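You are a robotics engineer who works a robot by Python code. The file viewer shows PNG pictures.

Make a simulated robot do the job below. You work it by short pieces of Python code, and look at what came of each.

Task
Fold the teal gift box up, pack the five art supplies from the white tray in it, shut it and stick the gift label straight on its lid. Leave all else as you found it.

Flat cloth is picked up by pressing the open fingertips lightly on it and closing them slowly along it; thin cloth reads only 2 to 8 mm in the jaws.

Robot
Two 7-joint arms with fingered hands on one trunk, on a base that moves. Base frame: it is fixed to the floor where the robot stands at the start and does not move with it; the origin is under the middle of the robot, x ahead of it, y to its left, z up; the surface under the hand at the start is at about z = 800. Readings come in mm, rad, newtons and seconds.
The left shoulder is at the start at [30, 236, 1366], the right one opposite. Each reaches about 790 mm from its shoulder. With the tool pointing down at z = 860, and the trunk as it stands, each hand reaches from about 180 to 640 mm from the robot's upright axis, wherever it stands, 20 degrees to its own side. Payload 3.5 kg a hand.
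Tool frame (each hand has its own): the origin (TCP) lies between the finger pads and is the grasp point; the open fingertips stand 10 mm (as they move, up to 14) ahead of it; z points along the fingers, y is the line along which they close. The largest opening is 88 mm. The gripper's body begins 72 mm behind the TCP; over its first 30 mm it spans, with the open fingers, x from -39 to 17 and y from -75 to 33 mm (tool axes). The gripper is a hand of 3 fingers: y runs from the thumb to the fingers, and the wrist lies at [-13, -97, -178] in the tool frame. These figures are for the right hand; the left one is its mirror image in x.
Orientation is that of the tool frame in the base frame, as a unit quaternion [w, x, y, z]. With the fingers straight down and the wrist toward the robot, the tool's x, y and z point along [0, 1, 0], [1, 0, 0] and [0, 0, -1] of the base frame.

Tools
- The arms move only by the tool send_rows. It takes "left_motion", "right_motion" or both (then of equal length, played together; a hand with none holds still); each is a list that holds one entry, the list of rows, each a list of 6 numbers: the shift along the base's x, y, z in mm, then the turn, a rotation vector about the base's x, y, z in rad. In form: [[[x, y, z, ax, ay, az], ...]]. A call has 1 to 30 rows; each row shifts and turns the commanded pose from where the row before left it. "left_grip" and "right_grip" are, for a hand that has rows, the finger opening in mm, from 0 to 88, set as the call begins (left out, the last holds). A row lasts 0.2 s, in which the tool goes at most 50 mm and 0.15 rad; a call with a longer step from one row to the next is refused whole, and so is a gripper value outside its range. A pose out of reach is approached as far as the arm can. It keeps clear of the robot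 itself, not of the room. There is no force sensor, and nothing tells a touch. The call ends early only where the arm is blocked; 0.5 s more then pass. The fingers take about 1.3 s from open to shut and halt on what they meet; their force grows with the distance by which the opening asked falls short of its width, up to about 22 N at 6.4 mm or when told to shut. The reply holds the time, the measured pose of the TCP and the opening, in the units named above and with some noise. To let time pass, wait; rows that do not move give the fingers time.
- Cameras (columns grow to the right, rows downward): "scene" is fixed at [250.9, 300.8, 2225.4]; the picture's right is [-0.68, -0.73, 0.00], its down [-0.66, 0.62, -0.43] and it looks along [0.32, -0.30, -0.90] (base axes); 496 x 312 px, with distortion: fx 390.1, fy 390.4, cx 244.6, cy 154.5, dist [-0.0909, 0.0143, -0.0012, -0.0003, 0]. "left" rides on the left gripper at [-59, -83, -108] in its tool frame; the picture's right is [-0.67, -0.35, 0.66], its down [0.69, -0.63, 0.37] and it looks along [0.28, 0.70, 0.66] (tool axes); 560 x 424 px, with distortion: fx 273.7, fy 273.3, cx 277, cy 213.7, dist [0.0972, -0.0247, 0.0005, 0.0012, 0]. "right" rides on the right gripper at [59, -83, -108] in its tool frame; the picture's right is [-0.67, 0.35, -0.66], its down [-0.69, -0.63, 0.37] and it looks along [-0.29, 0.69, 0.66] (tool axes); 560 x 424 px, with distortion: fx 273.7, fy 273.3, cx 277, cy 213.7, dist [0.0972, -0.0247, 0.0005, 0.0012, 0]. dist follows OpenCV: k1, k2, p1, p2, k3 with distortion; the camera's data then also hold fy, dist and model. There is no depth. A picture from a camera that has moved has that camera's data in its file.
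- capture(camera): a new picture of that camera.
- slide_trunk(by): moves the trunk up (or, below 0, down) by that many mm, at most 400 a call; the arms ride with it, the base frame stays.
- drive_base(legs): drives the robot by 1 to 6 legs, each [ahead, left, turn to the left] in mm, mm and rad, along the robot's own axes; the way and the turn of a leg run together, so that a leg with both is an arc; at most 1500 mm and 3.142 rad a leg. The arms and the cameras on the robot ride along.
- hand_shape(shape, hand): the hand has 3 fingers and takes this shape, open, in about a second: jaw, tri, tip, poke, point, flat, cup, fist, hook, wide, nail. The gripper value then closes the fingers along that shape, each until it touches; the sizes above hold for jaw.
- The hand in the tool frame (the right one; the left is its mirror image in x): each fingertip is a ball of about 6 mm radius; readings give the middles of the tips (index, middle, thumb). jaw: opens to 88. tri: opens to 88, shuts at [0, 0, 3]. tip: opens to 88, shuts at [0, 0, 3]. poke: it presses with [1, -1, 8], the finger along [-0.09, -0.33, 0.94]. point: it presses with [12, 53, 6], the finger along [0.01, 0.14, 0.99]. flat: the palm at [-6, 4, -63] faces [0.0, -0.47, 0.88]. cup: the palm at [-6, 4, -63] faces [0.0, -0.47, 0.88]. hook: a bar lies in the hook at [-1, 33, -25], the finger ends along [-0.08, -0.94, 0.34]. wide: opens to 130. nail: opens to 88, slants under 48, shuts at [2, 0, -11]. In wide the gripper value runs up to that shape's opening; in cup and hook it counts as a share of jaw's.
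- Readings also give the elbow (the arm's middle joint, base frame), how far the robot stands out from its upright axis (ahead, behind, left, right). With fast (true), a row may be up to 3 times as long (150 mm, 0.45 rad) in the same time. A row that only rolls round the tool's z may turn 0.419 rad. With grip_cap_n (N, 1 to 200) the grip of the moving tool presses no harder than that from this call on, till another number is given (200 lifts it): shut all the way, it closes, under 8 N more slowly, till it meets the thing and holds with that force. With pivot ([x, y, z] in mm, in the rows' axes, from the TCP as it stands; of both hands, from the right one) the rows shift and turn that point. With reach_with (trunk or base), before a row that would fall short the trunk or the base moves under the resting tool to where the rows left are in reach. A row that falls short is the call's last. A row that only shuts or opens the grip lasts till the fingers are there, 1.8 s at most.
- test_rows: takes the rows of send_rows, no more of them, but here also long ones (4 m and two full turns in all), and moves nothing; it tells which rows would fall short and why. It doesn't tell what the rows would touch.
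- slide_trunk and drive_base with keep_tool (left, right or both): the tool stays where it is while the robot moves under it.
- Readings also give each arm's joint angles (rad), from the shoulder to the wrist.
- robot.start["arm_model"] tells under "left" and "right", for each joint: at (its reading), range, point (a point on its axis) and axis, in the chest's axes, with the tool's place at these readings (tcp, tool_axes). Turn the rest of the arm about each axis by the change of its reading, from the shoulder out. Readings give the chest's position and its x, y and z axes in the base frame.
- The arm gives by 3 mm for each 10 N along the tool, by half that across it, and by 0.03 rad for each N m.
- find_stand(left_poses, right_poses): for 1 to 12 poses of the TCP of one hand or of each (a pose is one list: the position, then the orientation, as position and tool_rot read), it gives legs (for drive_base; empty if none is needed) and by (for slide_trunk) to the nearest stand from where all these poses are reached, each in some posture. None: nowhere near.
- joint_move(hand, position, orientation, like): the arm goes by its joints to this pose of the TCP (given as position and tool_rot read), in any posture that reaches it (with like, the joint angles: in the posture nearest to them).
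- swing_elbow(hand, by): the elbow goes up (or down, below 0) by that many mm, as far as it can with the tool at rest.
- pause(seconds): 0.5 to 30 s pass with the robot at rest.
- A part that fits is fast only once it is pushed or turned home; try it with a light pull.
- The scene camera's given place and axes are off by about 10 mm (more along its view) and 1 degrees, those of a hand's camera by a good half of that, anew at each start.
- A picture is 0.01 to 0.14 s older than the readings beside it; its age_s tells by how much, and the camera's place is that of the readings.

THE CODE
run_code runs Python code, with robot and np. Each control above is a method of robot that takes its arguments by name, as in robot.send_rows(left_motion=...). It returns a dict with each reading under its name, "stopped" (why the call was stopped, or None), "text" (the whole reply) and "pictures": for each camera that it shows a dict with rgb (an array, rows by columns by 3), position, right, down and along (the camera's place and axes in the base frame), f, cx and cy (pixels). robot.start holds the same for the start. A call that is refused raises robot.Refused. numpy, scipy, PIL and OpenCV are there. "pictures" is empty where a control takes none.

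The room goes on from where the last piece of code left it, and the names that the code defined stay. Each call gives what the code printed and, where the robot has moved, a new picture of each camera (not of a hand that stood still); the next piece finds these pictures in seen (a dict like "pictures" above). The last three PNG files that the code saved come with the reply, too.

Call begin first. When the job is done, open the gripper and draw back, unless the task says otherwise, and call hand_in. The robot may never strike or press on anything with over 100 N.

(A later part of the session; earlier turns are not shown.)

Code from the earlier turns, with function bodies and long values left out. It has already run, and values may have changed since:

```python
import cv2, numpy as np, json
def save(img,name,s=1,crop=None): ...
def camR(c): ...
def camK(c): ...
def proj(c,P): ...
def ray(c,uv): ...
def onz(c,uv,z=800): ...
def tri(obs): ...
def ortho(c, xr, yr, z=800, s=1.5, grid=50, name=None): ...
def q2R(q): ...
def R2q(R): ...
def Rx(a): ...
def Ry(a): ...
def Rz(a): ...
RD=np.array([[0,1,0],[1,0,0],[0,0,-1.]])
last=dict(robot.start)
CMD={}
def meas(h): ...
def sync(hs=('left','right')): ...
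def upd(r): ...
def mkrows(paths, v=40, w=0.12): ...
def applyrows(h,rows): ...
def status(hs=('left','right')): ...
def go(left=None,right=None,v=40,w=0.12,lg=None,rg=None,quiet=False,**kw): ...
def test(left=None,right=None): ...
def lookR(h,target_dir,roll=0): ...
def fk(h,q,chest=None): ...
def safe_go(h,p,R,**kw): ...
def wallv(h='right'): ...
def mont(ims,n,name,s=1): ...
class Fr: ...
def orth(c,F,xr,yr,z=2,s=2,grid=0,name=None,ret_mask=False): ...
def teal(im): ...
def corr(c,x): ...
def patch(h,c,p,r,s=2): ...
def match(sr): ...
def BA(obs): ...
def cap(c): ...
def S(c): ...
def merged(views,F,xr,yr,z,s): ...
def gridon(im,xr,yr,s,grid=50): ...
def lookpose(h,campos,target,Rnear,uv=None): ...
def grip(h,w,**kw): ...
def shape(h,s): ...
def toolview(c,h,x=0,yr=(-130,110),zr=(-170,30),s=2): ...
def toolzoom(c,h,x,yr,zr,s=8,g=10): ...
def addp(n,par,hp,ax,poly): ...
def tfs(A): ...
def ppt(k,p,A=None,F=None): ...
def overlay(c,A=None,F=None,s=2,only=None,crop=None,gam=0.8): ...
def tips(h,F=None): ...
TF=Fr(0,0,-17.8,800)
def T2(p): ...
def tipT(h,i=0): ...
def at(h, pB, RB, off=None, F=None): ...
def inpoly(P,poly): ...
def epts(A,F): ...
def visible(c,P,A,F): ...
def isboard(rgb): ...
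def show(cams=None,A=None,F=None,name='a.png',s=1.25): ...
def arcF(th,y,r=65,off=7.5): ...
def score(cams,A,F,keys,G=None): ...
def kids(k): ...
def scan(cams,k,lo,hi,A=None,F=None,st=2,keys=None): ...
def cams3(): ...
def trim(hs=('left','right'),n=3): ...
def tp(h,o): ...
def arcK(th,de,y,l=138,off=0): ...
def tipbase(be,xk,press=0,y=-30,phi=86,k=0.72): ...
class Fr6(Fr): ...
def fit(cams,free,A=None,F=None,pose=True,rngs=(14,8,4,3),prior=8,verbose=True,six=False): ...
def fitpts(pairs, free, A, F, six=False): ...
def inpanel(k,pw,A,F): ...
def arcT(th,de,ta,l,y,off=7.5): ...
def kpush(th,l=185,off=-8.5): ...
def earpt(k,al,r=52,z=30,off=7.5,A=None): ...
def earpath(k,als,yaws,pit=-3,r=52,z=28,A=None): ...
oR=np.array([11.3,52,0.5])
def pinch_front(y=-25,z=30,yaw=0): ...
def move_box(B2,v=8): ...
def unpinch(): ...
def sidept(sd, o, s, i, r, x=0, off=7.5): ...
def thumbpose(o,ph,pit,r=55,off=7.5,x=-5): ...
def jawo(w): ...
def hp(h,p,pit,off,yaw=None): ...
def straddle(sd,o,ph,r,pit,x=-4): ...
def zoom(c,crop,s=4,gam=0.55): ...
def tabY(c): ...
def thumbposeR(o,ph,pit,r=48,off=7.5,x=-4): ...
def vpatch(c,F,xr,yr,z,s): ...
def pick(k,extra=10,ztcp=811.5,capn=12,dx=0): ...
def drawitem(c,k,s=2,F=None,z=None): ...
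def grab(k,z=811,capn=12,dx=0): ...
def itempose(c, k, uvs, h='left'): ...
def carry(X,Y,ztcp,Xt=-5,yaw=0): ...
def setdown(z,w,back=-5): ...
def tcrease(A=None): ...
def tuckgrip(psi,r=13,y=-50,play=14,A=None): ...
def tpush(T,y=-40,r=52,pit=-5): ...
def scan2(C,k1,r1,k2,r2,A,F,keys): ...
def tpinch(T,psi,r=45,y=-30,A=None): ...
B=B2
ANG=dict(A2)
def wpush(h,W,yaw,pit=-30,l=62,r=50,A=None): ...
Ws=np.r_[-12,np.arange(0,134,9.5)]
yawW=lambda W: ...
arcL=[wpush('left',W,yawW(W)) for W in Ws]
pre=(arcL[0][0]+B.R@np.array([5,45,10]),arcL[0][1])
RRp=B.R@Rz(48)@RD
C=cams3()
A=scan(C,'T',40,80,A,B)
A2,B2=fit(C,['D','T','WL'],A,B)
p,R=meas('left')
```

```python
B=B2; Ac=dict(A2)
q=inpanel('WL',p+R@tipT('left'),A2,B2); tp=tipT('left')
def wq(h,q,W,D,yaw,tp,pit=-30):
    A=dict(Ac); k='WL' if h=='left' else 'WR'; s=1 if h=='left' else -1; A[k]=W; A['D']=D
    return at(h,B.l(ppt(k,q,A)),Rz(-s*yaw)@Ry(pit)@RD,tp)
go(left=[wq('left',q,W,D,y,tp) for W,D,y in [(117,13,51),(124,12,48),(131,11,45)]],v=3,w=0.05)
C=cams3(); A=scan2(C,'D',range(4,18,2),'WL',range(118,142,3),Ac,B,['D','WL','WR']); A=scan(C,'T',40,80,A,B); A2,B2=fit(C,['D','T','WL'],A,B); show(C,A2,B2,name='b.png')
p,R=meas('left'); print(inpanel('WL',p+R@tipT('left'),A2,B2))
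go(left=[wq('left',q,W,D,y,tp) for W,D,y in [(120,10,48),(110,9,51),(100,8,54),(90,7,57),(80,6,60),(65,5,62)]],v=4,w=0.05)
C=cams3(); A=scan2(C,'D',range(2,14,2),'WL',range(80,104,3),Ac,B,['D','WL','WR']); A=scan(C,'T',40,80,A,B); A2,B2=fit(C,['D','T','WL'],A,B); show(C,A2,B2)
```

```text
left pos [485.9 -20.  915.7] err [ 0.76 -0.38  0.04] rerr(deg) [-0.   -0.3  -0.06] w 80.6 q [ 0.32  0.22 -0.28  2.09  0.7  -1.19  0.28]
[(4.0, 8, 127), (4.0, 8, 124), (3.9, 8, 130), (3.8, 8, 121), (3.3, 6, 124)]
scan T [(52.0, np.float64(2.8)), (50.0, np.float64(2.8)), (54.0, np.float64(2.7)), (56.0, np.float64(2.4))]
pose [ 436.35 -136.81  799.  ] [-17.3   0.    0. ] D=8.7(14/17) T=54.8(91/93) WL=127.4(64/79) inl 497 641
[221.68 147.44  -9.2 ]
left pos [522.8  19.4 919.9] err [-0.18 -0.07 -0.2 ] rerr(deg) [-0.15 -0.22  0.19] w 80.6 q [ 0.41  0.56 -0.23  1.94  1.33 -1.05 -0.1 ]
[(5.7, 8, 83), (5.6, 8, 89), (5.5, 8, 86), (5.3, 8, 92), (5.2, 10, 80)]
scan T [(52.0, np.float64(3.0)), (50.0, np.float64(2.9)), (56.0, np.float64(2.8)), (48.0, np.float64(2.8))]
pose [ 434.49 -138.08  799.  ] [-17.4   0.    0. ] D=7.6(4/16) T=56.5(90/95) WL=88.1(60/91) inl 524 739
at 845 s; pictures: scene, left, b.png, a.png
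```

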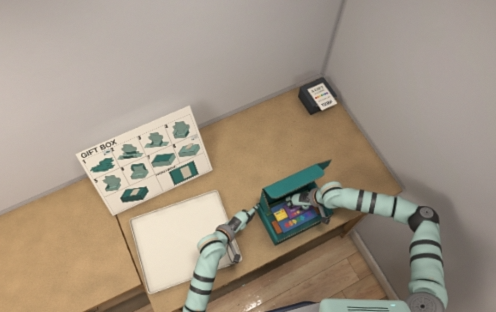

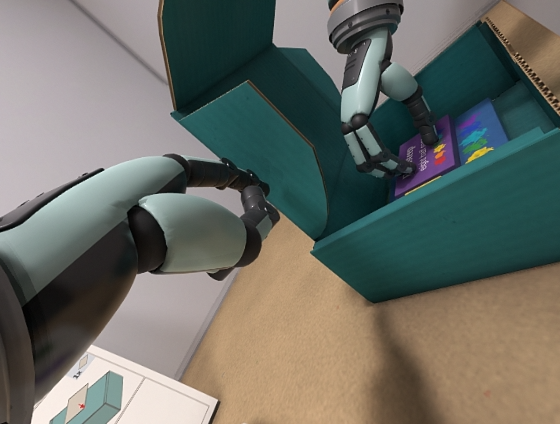

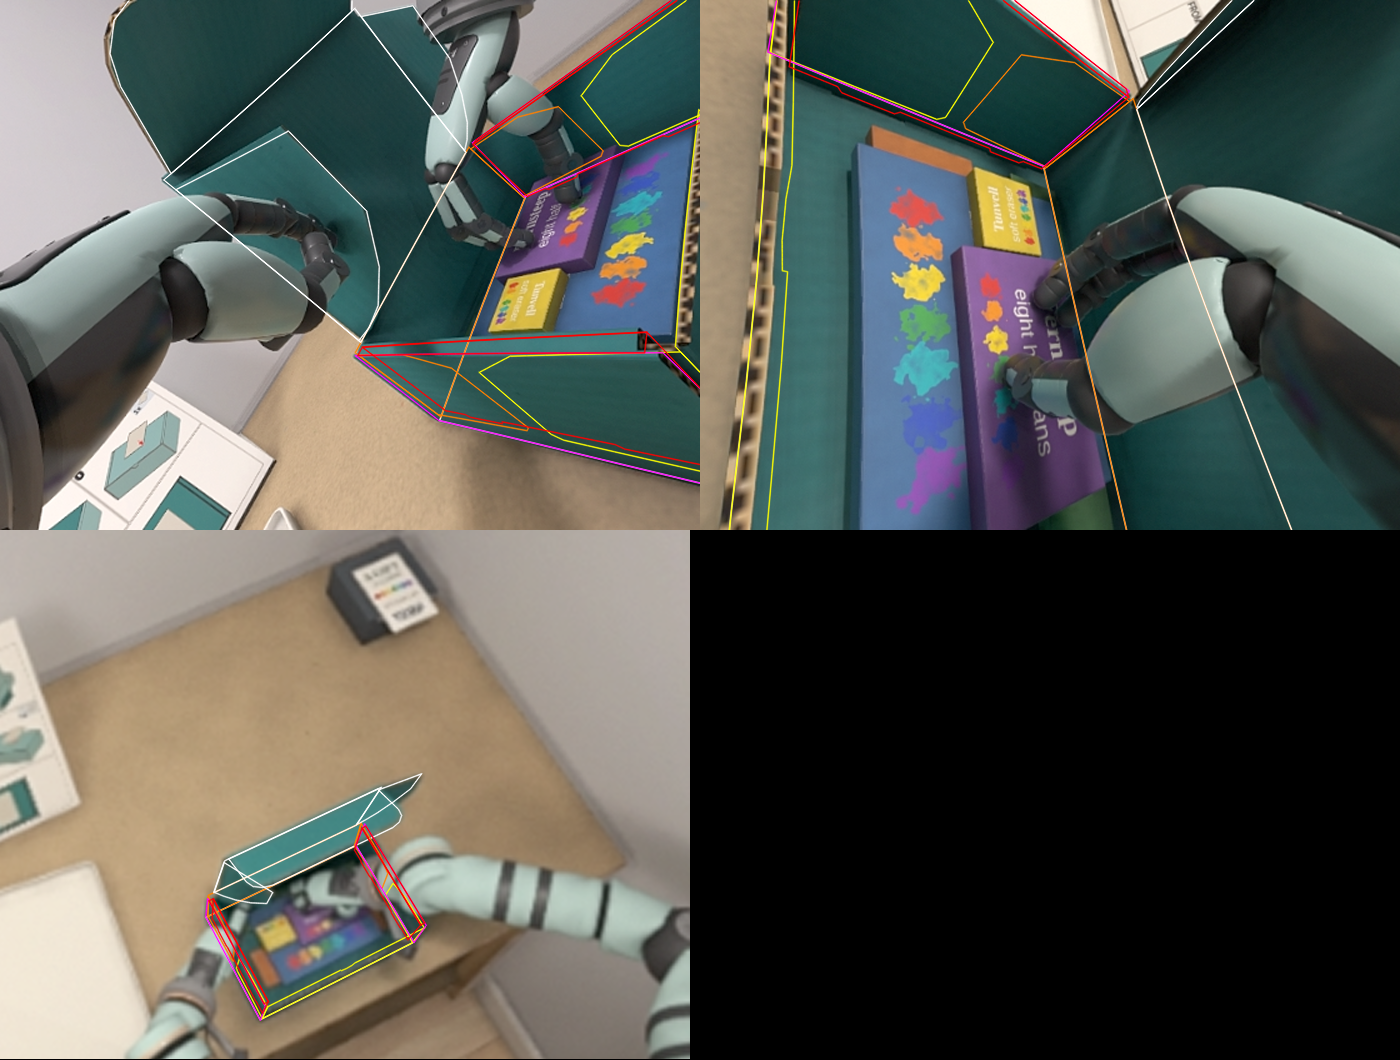

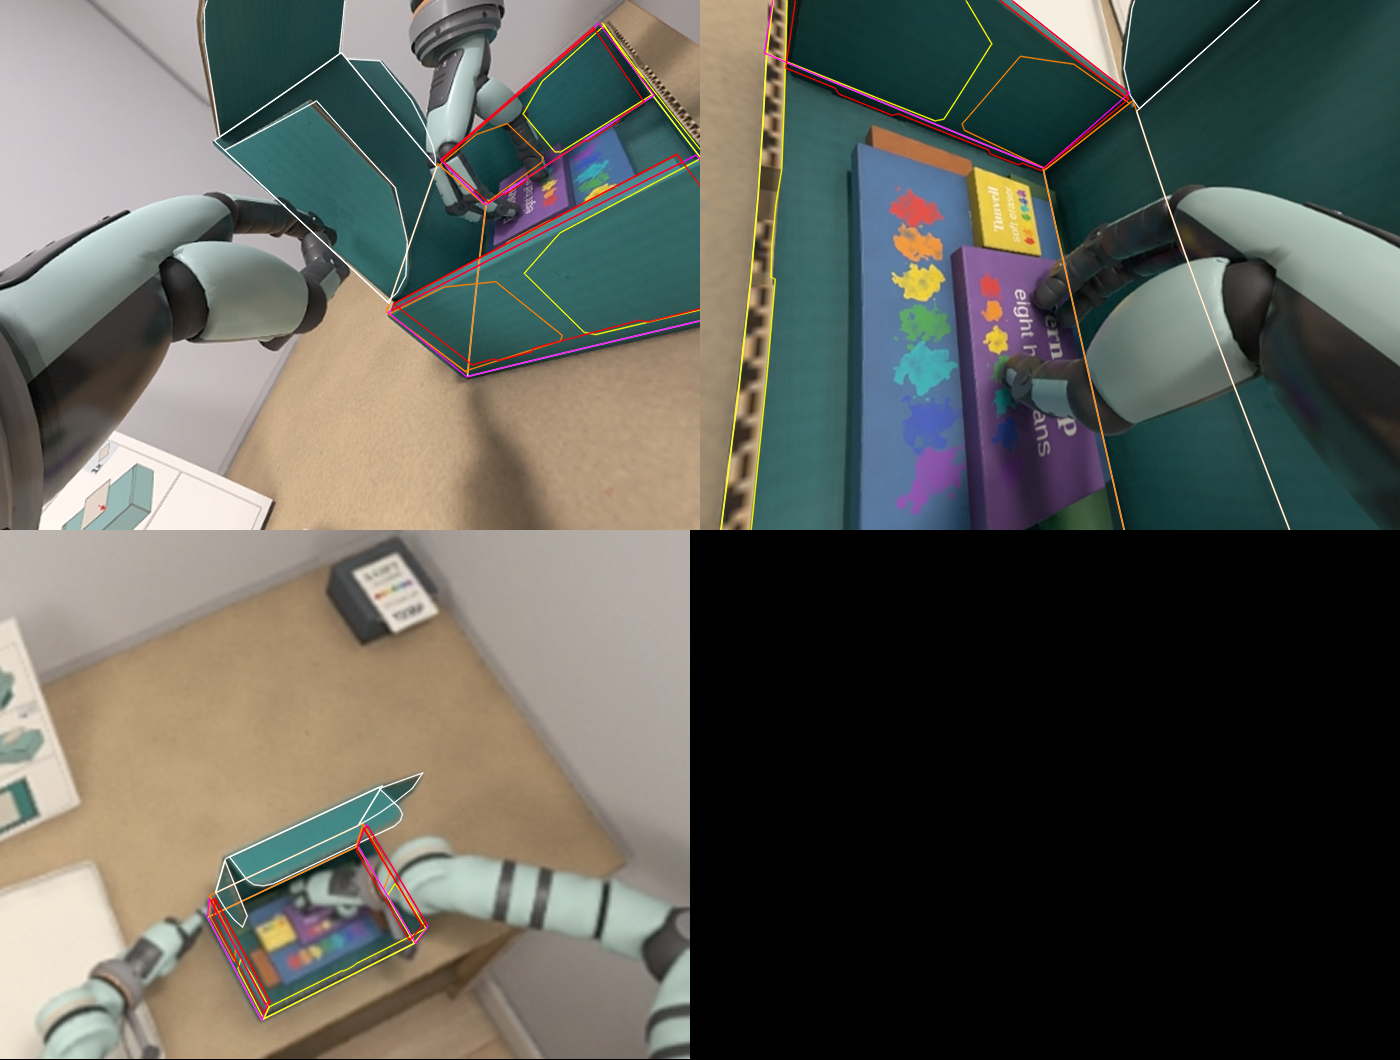

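```python
Ac.update(T=A2['T'])
go(left=[wq('left',q,W,D,y,tp) for W,D,y in [(80,7,60),(90,8,57),(100,9,54),(110,10,51),(120,11,48),(128,11,46),(135.5,11,45)]],v=4,w=0.05)
C=cams3(); A=dict(A2); A.update(D=9,WL=132); A2,B2=fit(C,['D','T','WL'],A,B)
go(left=[wq('left',q,W,D,y,tp) for W,D,y in [(120,10,48),(110,9,51),(100,8,54),(90,7,57),(80,6,60),(65,5,62)]],v=4,w=0.05)
p,R=CMD['left']
go(left=(B.w([-50,190,175]),B.R@Rz(-50)@Ry(-20)@RD),v=15)
C=cams3(); A=dict(A2); A.update(D=7,WL=91); A2,B2=fit(C,['D','T','WL'],A,B); show(C,A2,B2)
```

```text
left pos [485.6 -22.4 915.5] err [-0.2   0.29 -0.37] rerr(deg) [ 0.15 -0.46  0.12] w 0.0 q [ 0.33  0.23 -0.3   2.09  0.67 -1.19  0.31]
pose [ 438.03 -138.37  799.  ] [-17.2   0.    0. ] D=8.4(2/4) T=56.5(91/94) WL=130.4(54/83) inl 464 640
left pos [521.6  19.5 921.1] err [-1.38  0.03  1.  ] rerr(deg) [ 0.24 -0.47  0.02] w 80.4 q [ 0.41  0.56 -0.23  1.94  1.33 -1.05 -0.09]
left pos [443.1  58.7 972.6] err [-0.86  0.37 -1.4 ] rerr(deg) [ 0.06 -0.12 -0.06] w 80.4 q [ 0.41  0.61 -0.28  2.42  1.12 -1.59  0.74]
pose [ 435.34 -138.09  799.  ] [-17.5   0.    0. ] D=7.8(7/12) T=56.9(106/114) WL=95.6(60/76) inl 588 745
at 856 s; pictures: scene, left, a.png
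```

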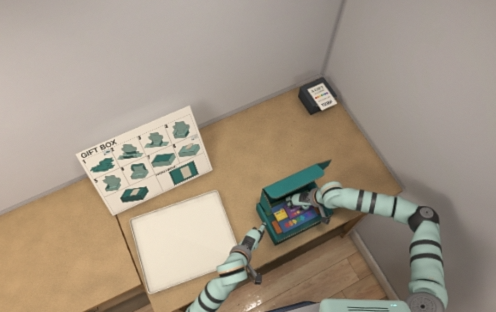

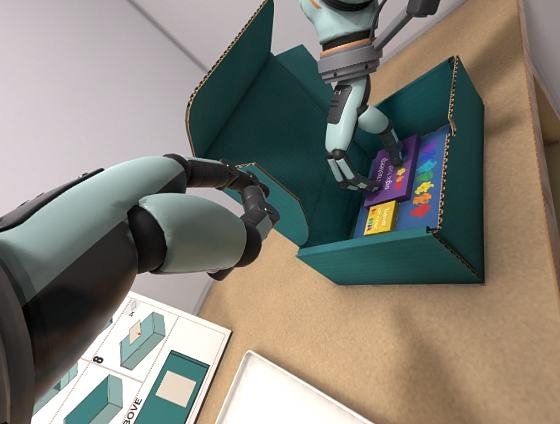

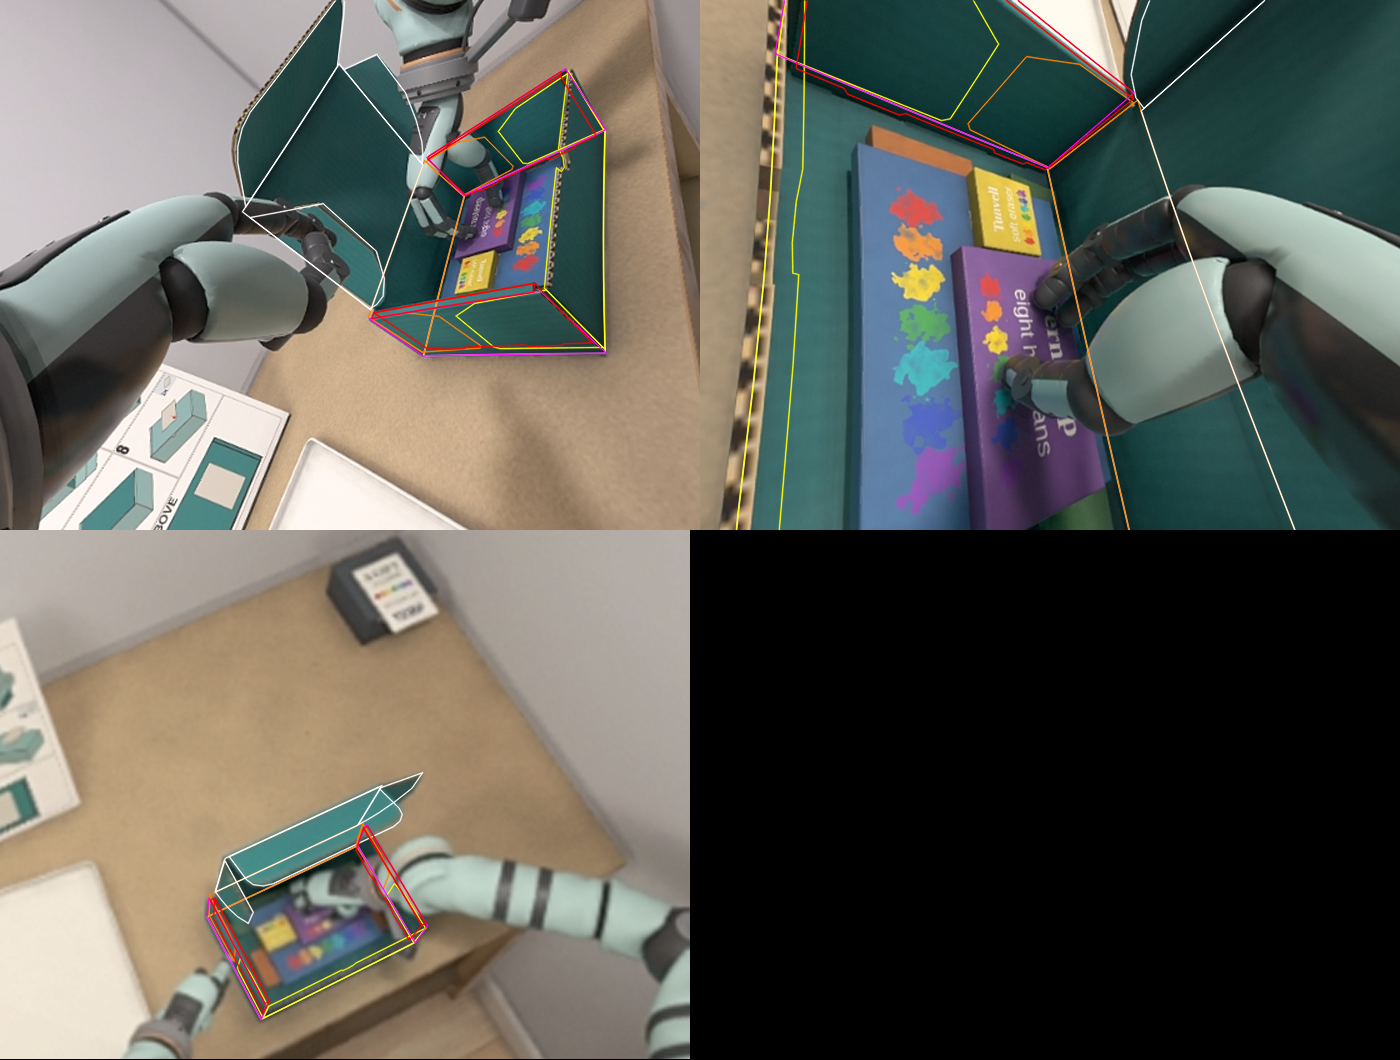

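```python
B=Fr(434.7,-137.7,-17.4,799); ANG=dict(A2)
p,R=CMD['right']
go(right=[(B.w([8,-16,55]),R),(B.w([-15,-30,85]),R),(B.w([-40,-50,125]),R),(B.w([-50,-130,160]),B.R@Rz(48)@Ry(-15)@RD)],v=12,w=0.08)
print(wallv())
r=upd(robot.drive_base(legs=[[92,19,0]],keep_tool='both')); print(r['stopped'],r['robot x, y, heading'] if 'robot x, y, heading' in r else [k for k in r])
trim(); print(wallv(),last['right_elbow'])
C=cams3(); A2,B2=fit(C,['F','D','T','WL'],ANG,B); show(C,A2,B2)
```

```text
right pos [ 347.6 -246.2  958.3] err [-0.51  0.6  -0.7 ] rerr(deg) [0.04 0.19 0.09] w 29.0 q [ 0.98  1.37 -0.99  1.93  2.04 -0.66 -0.34]
[-368, -343, -238, -206]
None [41.3, 159.0, -0.511]
[-374, -348, -239, -207] [-44.0, -383.0, 1162.0]
pose [ 434.33 -138.87  799.  ] [-17.5   0.    0. ] F=87.8(148/158) D=7.7(5/17) T=58.0(116/153) WL=94.1(82/108) inl 722 1055
at 862 s; pictures: scene, right, a.png
```

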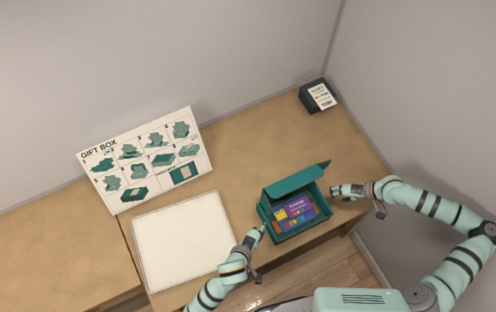

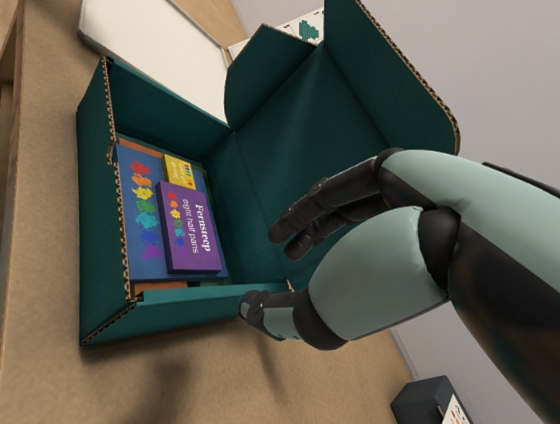

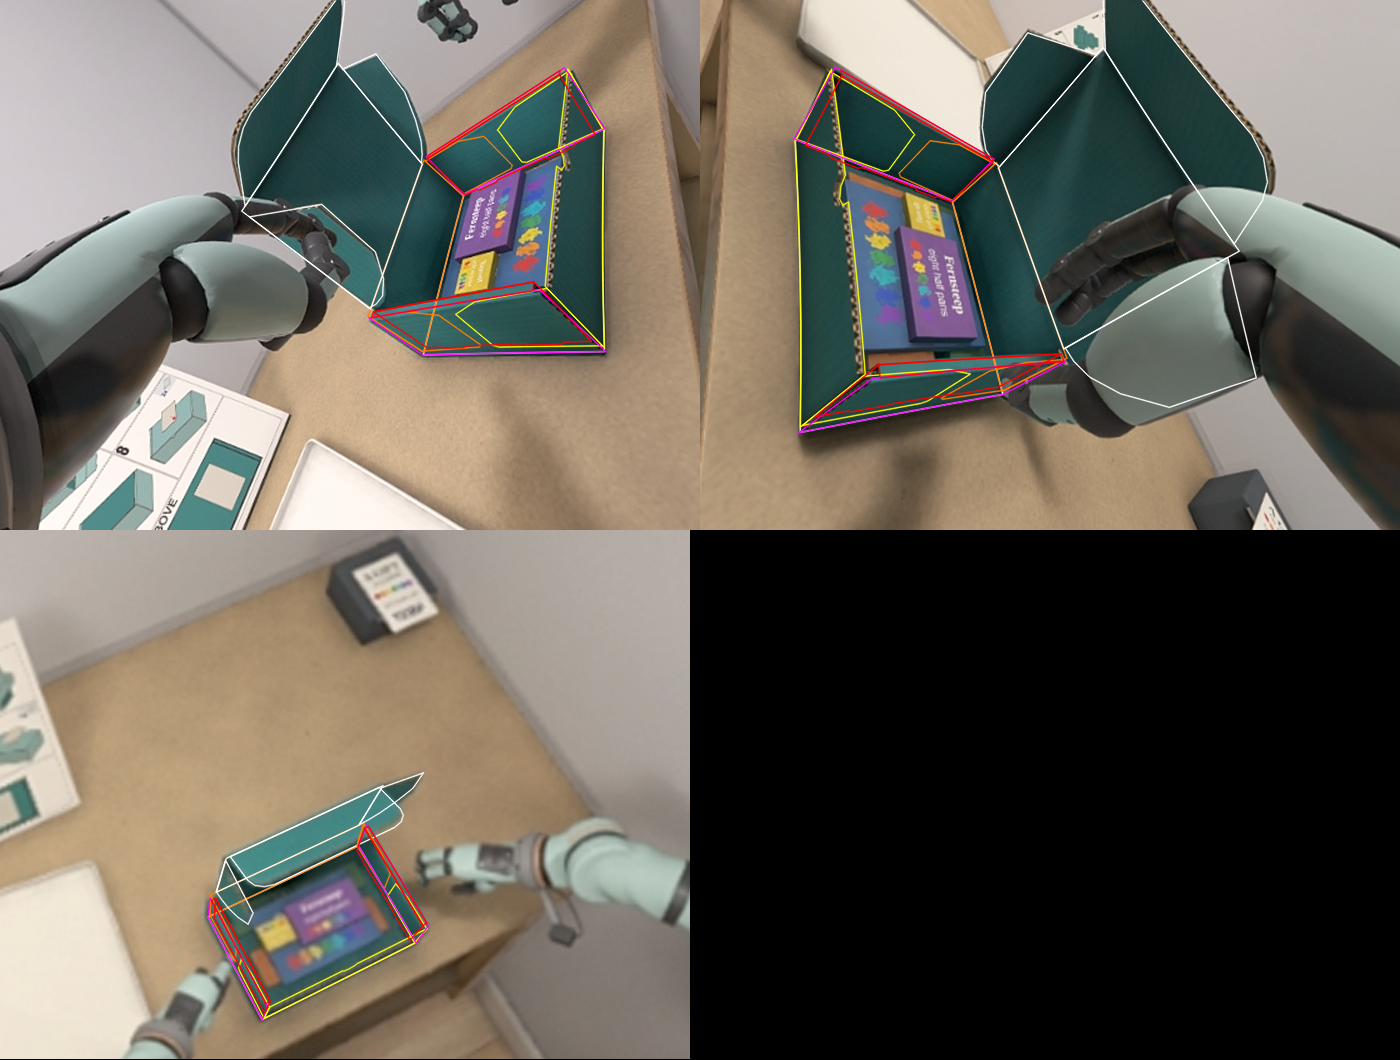

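```python
print(r['text'][:300]); print(r['text'][-700:])
r=upd(robot.swing_elbow(hand='right',by=-200)); print(r['stopped'],r['right_elbow'],wallv()); status()
print(TF.l([r['robot x, y, heading'][0],r['robot x, y, heading'][1],800]))
```

```text
t: 862.5
left_position: [443.6, 57.1, 973.8]
left_tool_rot: [0.169, 0.966, 0.192, 0.036]
left_gripper_width: 80.4
left_shape: point
left_fingertips: [[-10.6, 51.9, 0.3], [7.3, -5.7, -47.9], [-14.6, 26.2, -22.6]]
left_joint angles: [0.38, 0.616, -0.302, 2.503, 1.098, -1.634, 0.803]
left_elbow: [380.9
-22.6]]
left_joint angles: [0.38, 0.616, -0.302, 2.503, 1.098, -1.634, 0.803]
left_elbow: [380.9, 427.4, 930.3]
right_position: [347.5, -245.9, 958.9]
right_tool_rot: [0.065, 0.491, 0.862, 0.114]
right_gripper_width: 29.0
right_shape: jaw
right_fingertips: [[5.3, 20.6, 3.6], [-8.9, 20.0, 4.2], [-0.5, -22.2, 1.3]]
right_joint angles: [0.934, 1.44, -0.972, 2.025, 2.014, -0.611, -0.333]
right_elbow: [-44.0, -383.0, 1162.0]
trunk travel left (down, up): [-244.0, 210.0]
robot x, y, heading: [41.3, 159.0, -0.511]
stands out: [501.0, 263.0, 470.0, 581.0]
chest position: [48.6, 154.6, 1167.7]
chest axes: [[0.863, -0.491, -0.1192], [0.4946, 0.8691, 0.0007], [0.1032, -0.0595, 0.9929]]
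cut short: leg 1
None [-18.8, -300.5, 963.4] [-291, -287, -239, -207]
left pos [443.8  57.2 973. ] err [ 0.2  0.1 -0.8] rerr(deg) [-0.11 -0.    0.11] w 80.4 q [ 0.38  0.61 -0.3   2.5   1.1  -1.63  0.8 ]
right pos [ 348.3 -246.8  958.8] err [ 0.8 -0.9 -0.1] rerr(deg) [ 0.14 -0.05 -0.3 ] w 28.6 q [ 0.45  0.74 -0.03  2.    1.82 -1.6   0.02]
[ -9.38 163.98   0.  ]
at 864 s; pictures: scene
```

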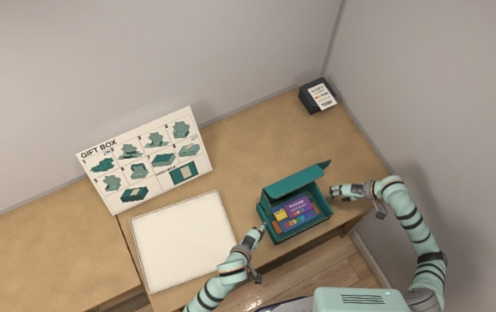

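```python
B=B2; ANG=dict(A2); trim()
shape('left','jaw'); grip('left',88); grip('left',10)
RLp=B.R@Rz(-30)@Ry(-12)@RD
p,R=CMD['left']
path=[(B.w([-60,150,150]),B.R@Rz(-50)@Ry(-12)@RD),(B.w([-60,60,135]),B.R@Rz(-45)@Ry(-12)@RD),(B.w([-10,5,105]),RLp)]
t=test(left=path)['text']; print(t[:300])
if 'every row' in t:
    go(left=path,v=15,w=0.1)
    r=upd(robot.drive_base(legs=[[68,14,0]],keep_tool='both')); print(r['text'][-60:],TF.l([r['robot x, y, heading'][0],r['robot x, y, heading'][1],800]))
    trim(); status(); print(wallv())
C=cams3(); A2,B2=fit(C,['F','D','T','WL'],ANG,B); show(C,A2,B2)
```

```text
left jaw None 79.1 [[-4.5, 50.4, 1.7], [8.9, 45.7, 3.6], [-0.6, -45.3, 2.7]]
left w 86.4 [[-4.5, 50.4, 1.7], [8.7, 50.2, 2.9], [0.1, -49.8, 0.8]]
left w 8.1 [[-4.9, 11.4, 3.8], [9.1, 10.5, 4.0], [0.2, -12.1, 2.7]]
every row is in reach
left fingertips at the last pose, as now bent (base frame): [[430.0, -143.0, 903.0], [441.0, -133.0, 903.0], [419.0, -123.0, 899.0]]
left pos [ 425.8 -131.7  903.1] err [-0.5 -0.6 -0.9] rerr(deg) [-0.01 -0.16 -0.15] w 7.9 q [ 0.85  0.21 -0.87  1.86  0.64 -1.82  1.46]
.1188], [0.4947, 0.8691, 0.0016], [0.1025, -0.0601, 0.9929]] [ 59.71 160.43   0.  ]
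left pos [ 424.  -131.6  904.1] err [0. 0. 0.] rerr(deg) [ 0. -0. -0.] w 7.9 q [ 0.74  0.13 -0.95  2.02  0.6  -2.04  1.58]
right pos [ 346.  -246.8  957.3] err [0. 0. 0.] rerr(deg) [-0. -0.  0.] w 28.6 q [ 0.24  0.81  0.08  2.23  1.86 -1.58  0.06]
[-304, -297, -240, -208]
pose [ 432.43 -137.14  799.  ] [-17.1   0.    0. ] F=88.1(68/82) D=6.3(15/24) T=58.2(113/116) WL=93.1(79/90) inl 621 821
at 874 s; pictures: scene, left, a.png
```

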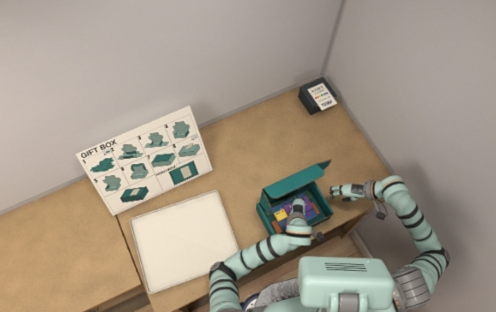

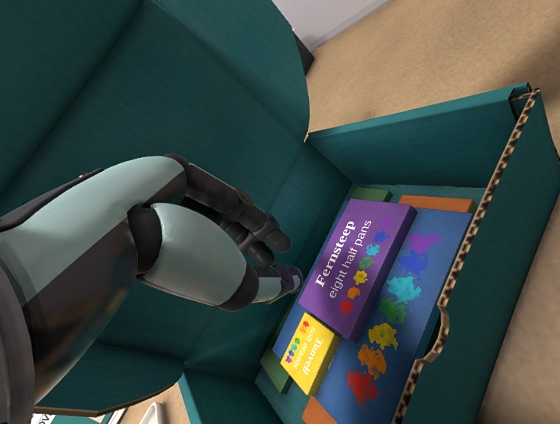

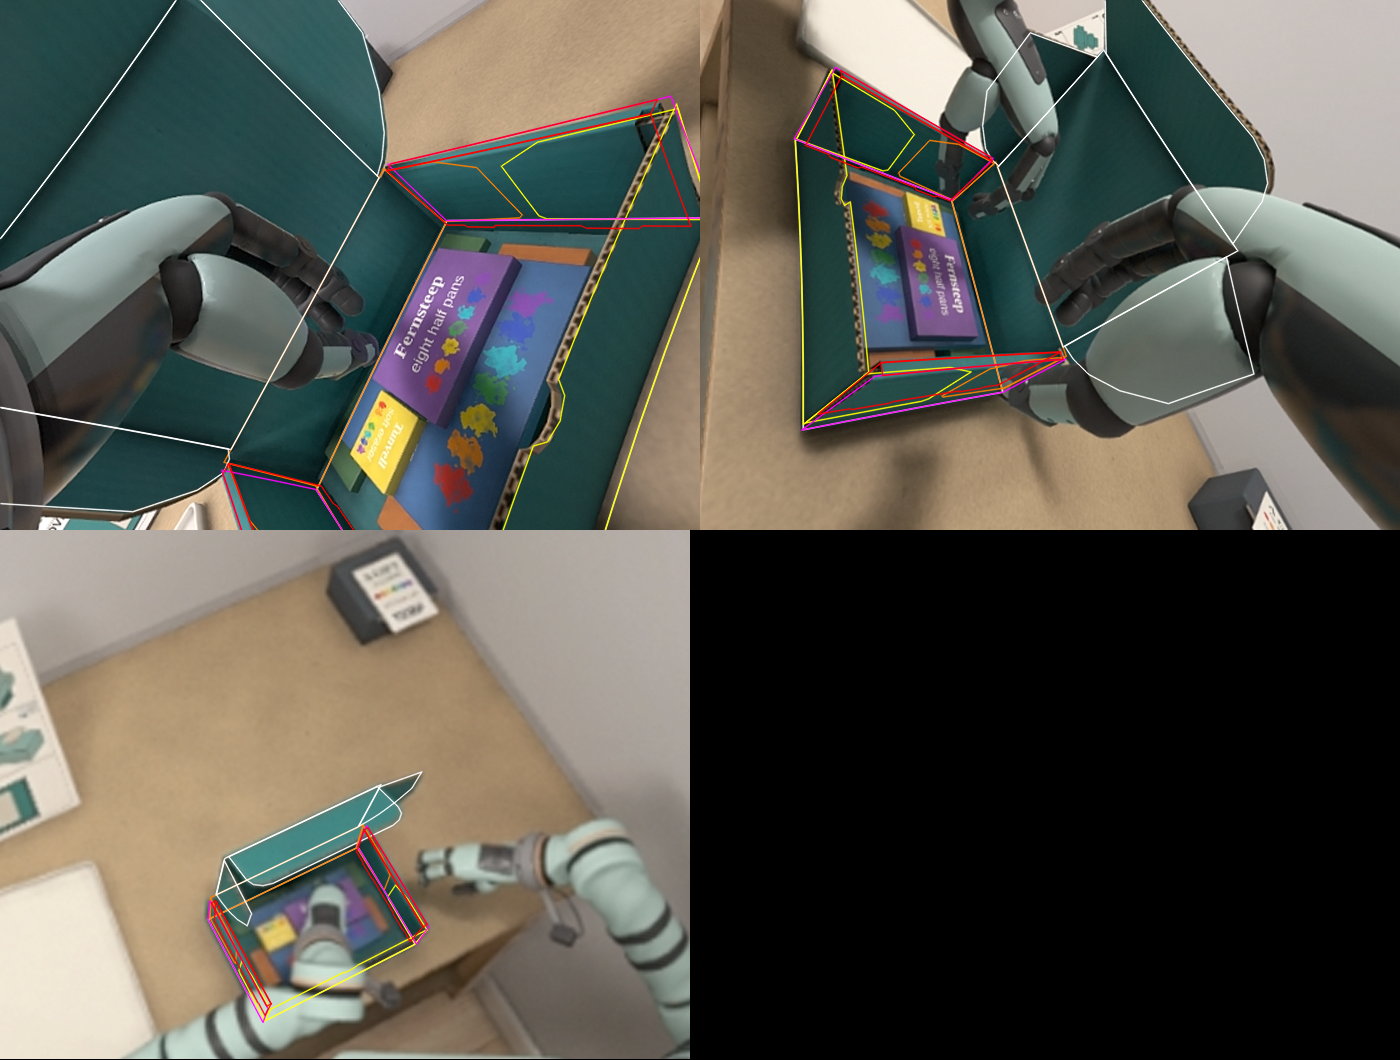

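```python
B=B2; ANG=dict(A2); c=C[0]
for n,z,pts in [('purple',34,[(350,199),(410,205),(344,338),(299,303)]),('orange',13,[(402,195),(472,199)]),('green',13,[(356,187),(390,191)])]:
    print(n,[np.round(B.l(onz(c,uv,799+z))[:2]).tolist() for uv in pts])
RLp=B.R@Rz(-35)@Ry(-8)@RD
go(left=[(B.w([10,0,80]),RLp),(B.w([10,0,50]),RLp)],v=12,w=0.08)
go(left=(B.w([10,0,39.5]),RLp),v=3); print(tips('left',B))
grip('right',88); shape('right','point')
yawR=lambda W: np.interp(W,[0,60,133],[74,66,45])
pitR=lambda W: np.interp(W,[0,60],[-20,-28])
arcR=[wpush('right',W,yawR(W),pitR(W),l=62,r=52) for W in np.r_[-16,Ws[1:]]]
preR=(arcR[0][0]+B.R@np.array([0,-32,5]),arcR[0][1]); pre0=(preR[0]+B.R@np.array([-70,0,10]),preR[1])
for x in (pre0,preR,arcR[0],arcR[4]): print(np.round(TF.l(x[0]+x[1]@np.array([-13,-97,-178]))),np.round(B.l(x[0]+x[1]@oR)))
print(test(right=[pre0,preR]+arcR)['text'][:500])
```

```text
purple [[36.0, -72.0], [-18.0, -71.0], [-13.0, 27.0], [37.0, 25.0]]
orange [[7.0, -90.0], [-41.0, -90.0]]
green [[59.0, -96.0], [20.0, -93.0]]
left pos [ 443.5 -139.2  847.9] err [ 1.51  0.88 -1.1 ] rerr(deg) [ 0.3  -0.18  0.04] w 7.9 q [ 0.77  0.22 -1.    1.86  0.59 -1.75  1.46]
left pos [ 443.7 -138.4  843.9] err [1.71 1.68 5.4 ] rerr(deg) [0.11 0.01 0.13] w 8.8 q [ 0.76  0.22 -1.    1.85  0.58 -1.73  1.45]
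[[18.03 -8.66 42.7 ]
 [25.33  3.32 42.39]
 [ 3.06  7.99 41.19]]
right w 81.8 [[4.7, 48.0, 2.5], [-8.5, 48.7, 4.3], [-0.8, -50.7, 1.5]]
right point None 0.0 [[12.1, 55.3, -1.5], [-7.9, -6.1, -46.5], [15.8, 28.5, -22.1]]
[ 456. -384.  271.] [  29. -185.  155.]
[ 526. -383.  261.] [  99. -185.  145.]
[ 525. -351.  256.] [  99. -153.  140.]
[ 470. -357.  240.] [  60. -155.  138.]
every row is in reach
right fingertips at the last pose, as now bent (base frame): [[446.0, -219.0, 939.0], [390.0, -271.0, 951.0], [415.0, -231.0, 945.0]]
at 884 s; pictures: scene, right, left
```

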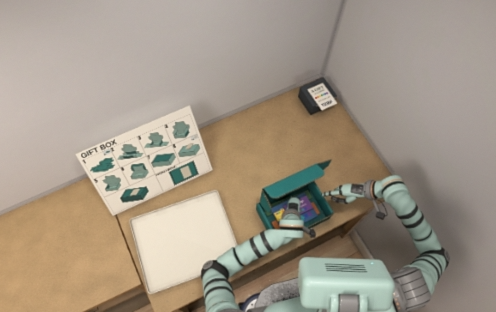

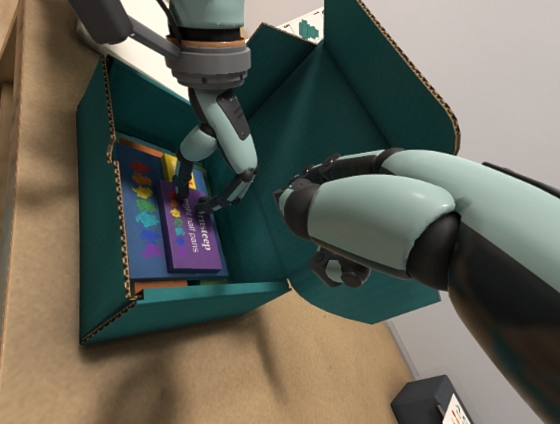

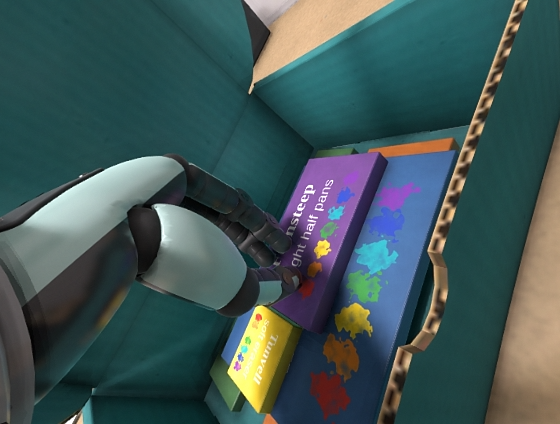

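```python
def rp(p,yaw,pit): return at('right',p,Rz(yaw)@Ry(pit)@RD,oR)
pa=[rp([30,-183,140],52,-15),rp([65,-184,132],52,-15),rp([102,-182,130],54,-15)]
for x in pa: print(np.round(TF.l(x[0]+x[1]@np.array([-13,-97,-178]))))
t=test(right=pa+[arcR[0]])['text']; print(t[:200])
if 'every row' in t:
    for x in pa:
        go(right=x,v=12,w=0.08); print(wallv())
        if min(wallv())<-375: break
C=cams3(); show(C,ANG,B)
```

```text
[ 390. -347.  273.]
[ 425. -348.  265.]
[ 468. -348.  263.]
every row is in reach
right fingertips at the last pose, as now bent (base frame): [[485.0, -311.0, 942.0], [462.0, -383.0, 964.0], [464.0, -336.0, 953.0]]
right pos [ 376.3 -359.1  926.1] err [ 3.79 -0.13  0.08] rerr(deg) [ 0.    0.18 -0.04] w 80.8 q [ 0.4   0.81  0.09  1.71  2.08 -1.7  -0.35]
[-310, -335, -344, -309]
right pos [ 407.1 -370.   920.6] err [1.43 0.21 2.58] rerr(deg) [-0.02  0.16  0.21] w 80.8 q [ 0.51  0.78  0.04  1.57  2.04 -1.7  -0.39]
[-301, -329, -344, -310]
right pos [ 445.8 -380.7  917.1] err [ 2.83 -0.34  1.08] rerr(deg) [ 0.21  0.08 -0.12] w 80.8 q [ 0.65  0.73 -0.02  1.37  2.03 -1.72 -0.47]
[-290, -322, -346, -311]
at 889 s; pictures: scene, right, a.png
```

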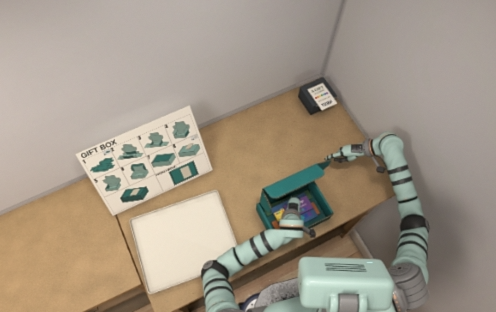

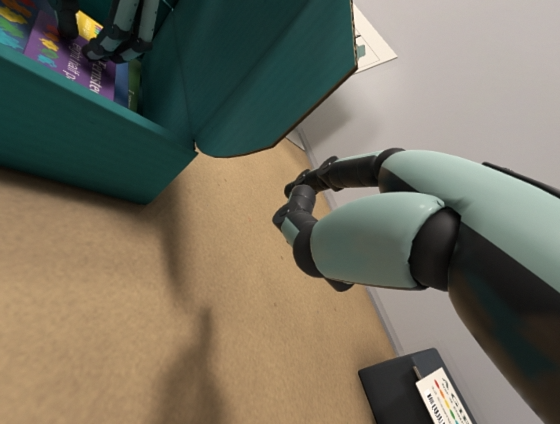

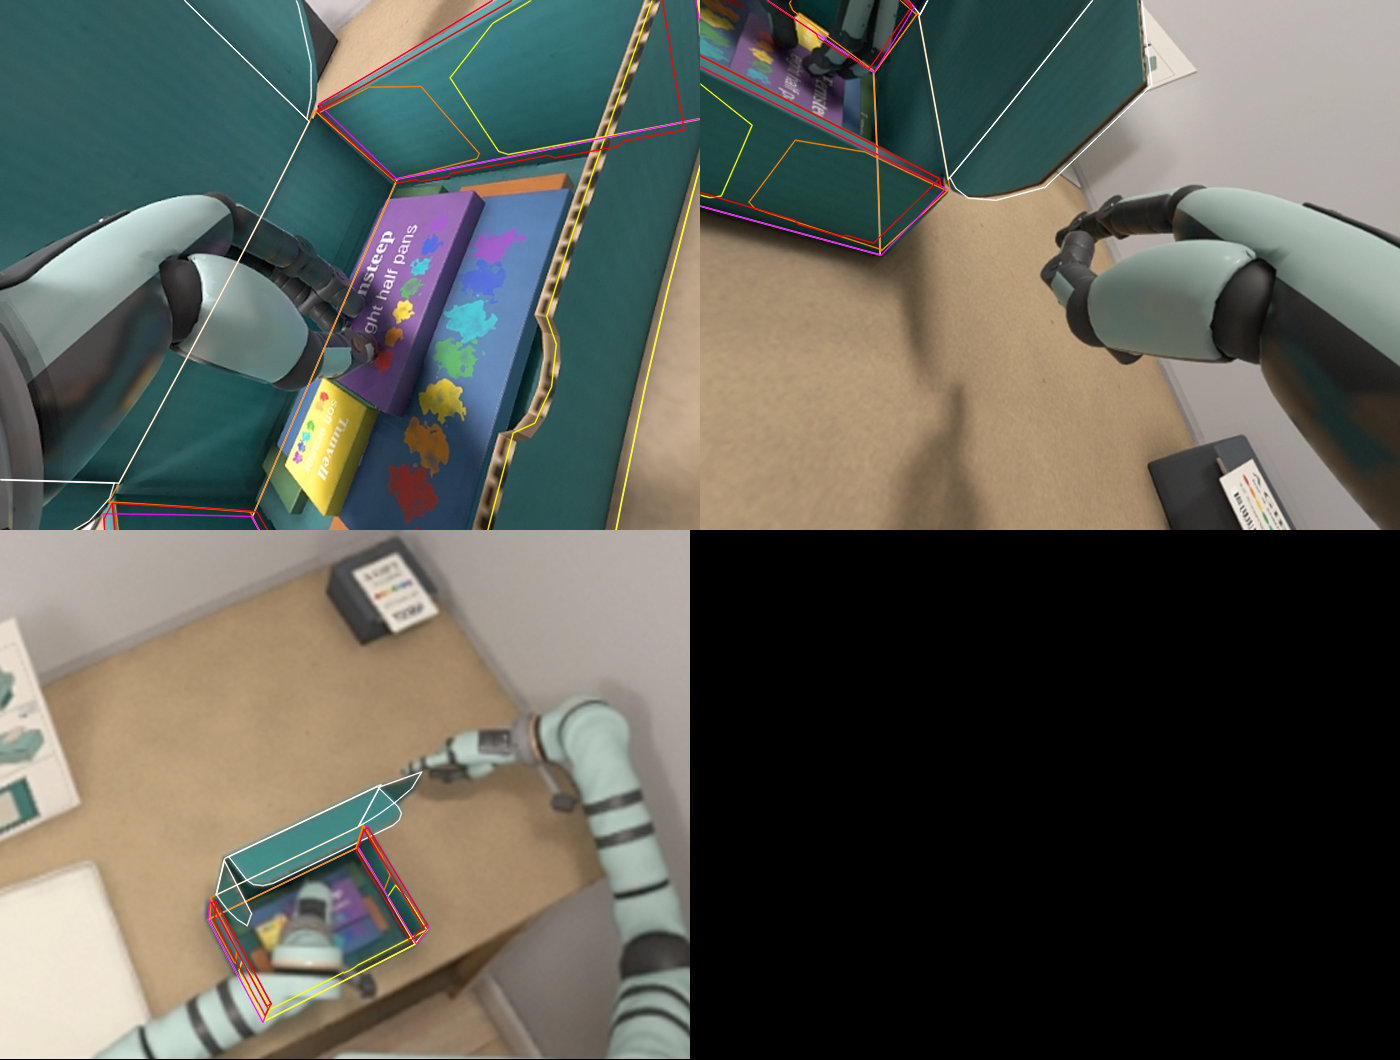

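```python
go(right=arcR[0],v=8,w=0.06); print(wallv(),tips('right',B)[0])
go(right=arcR[1:4],v=4,w=0.05); print(wallv())
if min(wallv())>-378:
    go(right=arcR[4:8],v=4,w=0.05); print(wallv())
C=cams3(); A=scan2(C,'D',range(3,28,3),'WR',range(10,70,4),ANG,B,['D','WL','WR']); A=scan(C,'T',40,80,A,B); A2,B2=fit(C,['D','T','WR'],A,B); show(C,A2,B2)
p,R=meas('right'); print(inpanel('WR',p+R@tipT('right'),A2,B2))
```

```text
right pos [ 466.7 -360.8  923.6] err [ 1.51 -0.72  1.81] rerr(deg) [0.07 0.02 0.06] w 80.8 q [ 0.85  0.67 -0.1   1.05  2.32 -2.01 -0.68]
[-272, -308, -347, -303] [ 100.98 -153.15  142.92]
right pos [ 434.6 -352.9  918.1] err [2.05 0.03 0.09] rerr(deg) [-0.12  0.01 -0.  ] w 80.8 q [ 0.7   0.71 -0.05  1.24  2.35 -1.95 -0.64]
[-286, -321, -355, -310]
right pos [ 407.8 -325.6  912.6] err [ 1.32 -0.93  0.31] rerr(deg) [ 0.08 -0.03 -0.54] w 80.8 q [ 0.49  0.67  0.07  1.49  2.29 -1.82 -0.6 ]
[-279, -312, -342, -296]
[(4.4, 21, 42), (4.3, 18, 46), (4.1, 21, 38), (3.9, 18, 42), (3.8, 15, 50)]
scan T [(48.0, np.float64(2.8)), (50.0, np.float64(2.8)), (52.0, np.float64(2.8)), (46.0, np.float64(2.8))]
pose [ 434.56 -137.99  799.  ] [-17.3   0.    0. ] D=21.2(8/14) T=51.4(81/90) WR=44.0(58/77) inl 564 774
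[ 223.36 -146.19   -8.2 ]
at 896 s; pictures: scene, right, a.png
```

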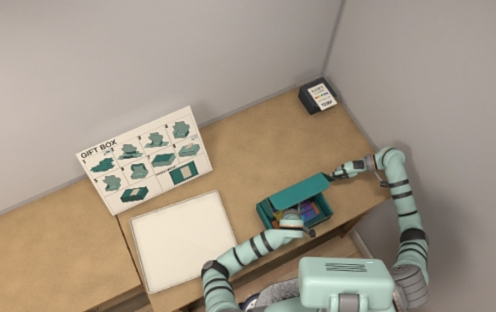

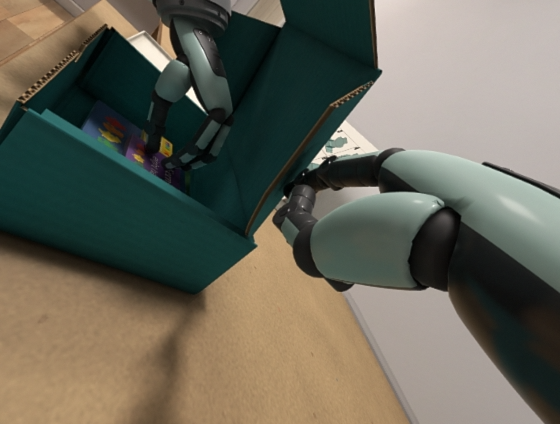

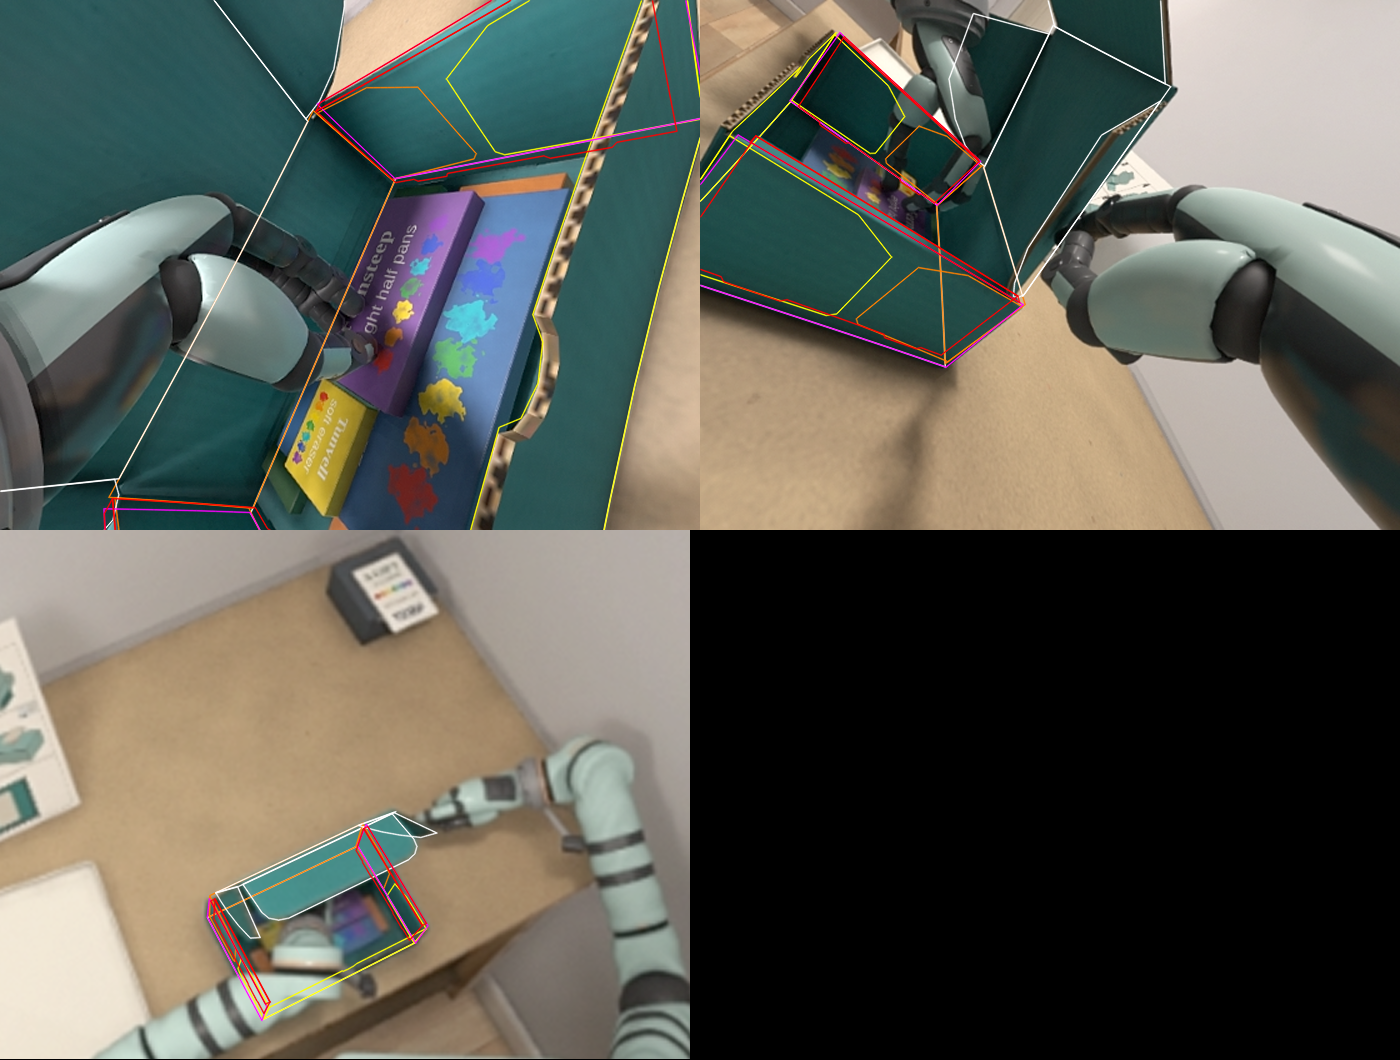

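```python
B=Fr(433.6,-137.6,-17.25,799); Ac=dict(A2)
q=inpanel('WR',p+R@tipT('right'),A2,B); tp=tipT('right'); print(q)
path=[wq('right',q,W,np.interp(W,[44,120],[21,12]),np.interp(W,[44,133],[66,45]),tp,-28) for W in np.arange(53,121,9.5)]
go(right=path,v=4,w=0.05); print(wallv())
C=cams3(); A=scan2(C,'D',range(4,24,2),'WR',range(100,135,3),Ac,B,['D','WL','WR']); A=scan(C,'T',40,80,A,B); A2,B2=fit(C,['D','T','WR'],A,B); show(C,A2,B2)
p,R=meas('right'); print(inpanel('WR',p+R@tipT('right'),A2,B2))
```

```text
[ 223.1  -145.73   -8.87]
right pos [ 403.9 -270.4  917.8] err [ 1.01 -0.91  2.23] rerr(deg) [0.18 0.02 0.22] w 0.2 q [ 0.27  0.53  0.12  1.93  1.85 -1.52 -0.35]
[-241, -261, -267, -229]
[(3.2, 10, 121), (3.1, 10, 124), (3.0, 10, 118), (2.9, 12, 121), (2.7, 10, 130)]
scan T [(52.0, np.float64(2.8)), (50.0, np.float64(2.8)), (54.0, np.float64(2.7)), (58.0, np.float64(2.7))]
pose [ 434.73 -138.21  799.  ] [-17.6   0.    0. ] D=11.2(10/14) T=54.5(84/90) WR=119.7(49/63) inl 479 653
[ 225.31 -145.17   -8.37]
at 899 s; pictures: scene, right, a.png
```

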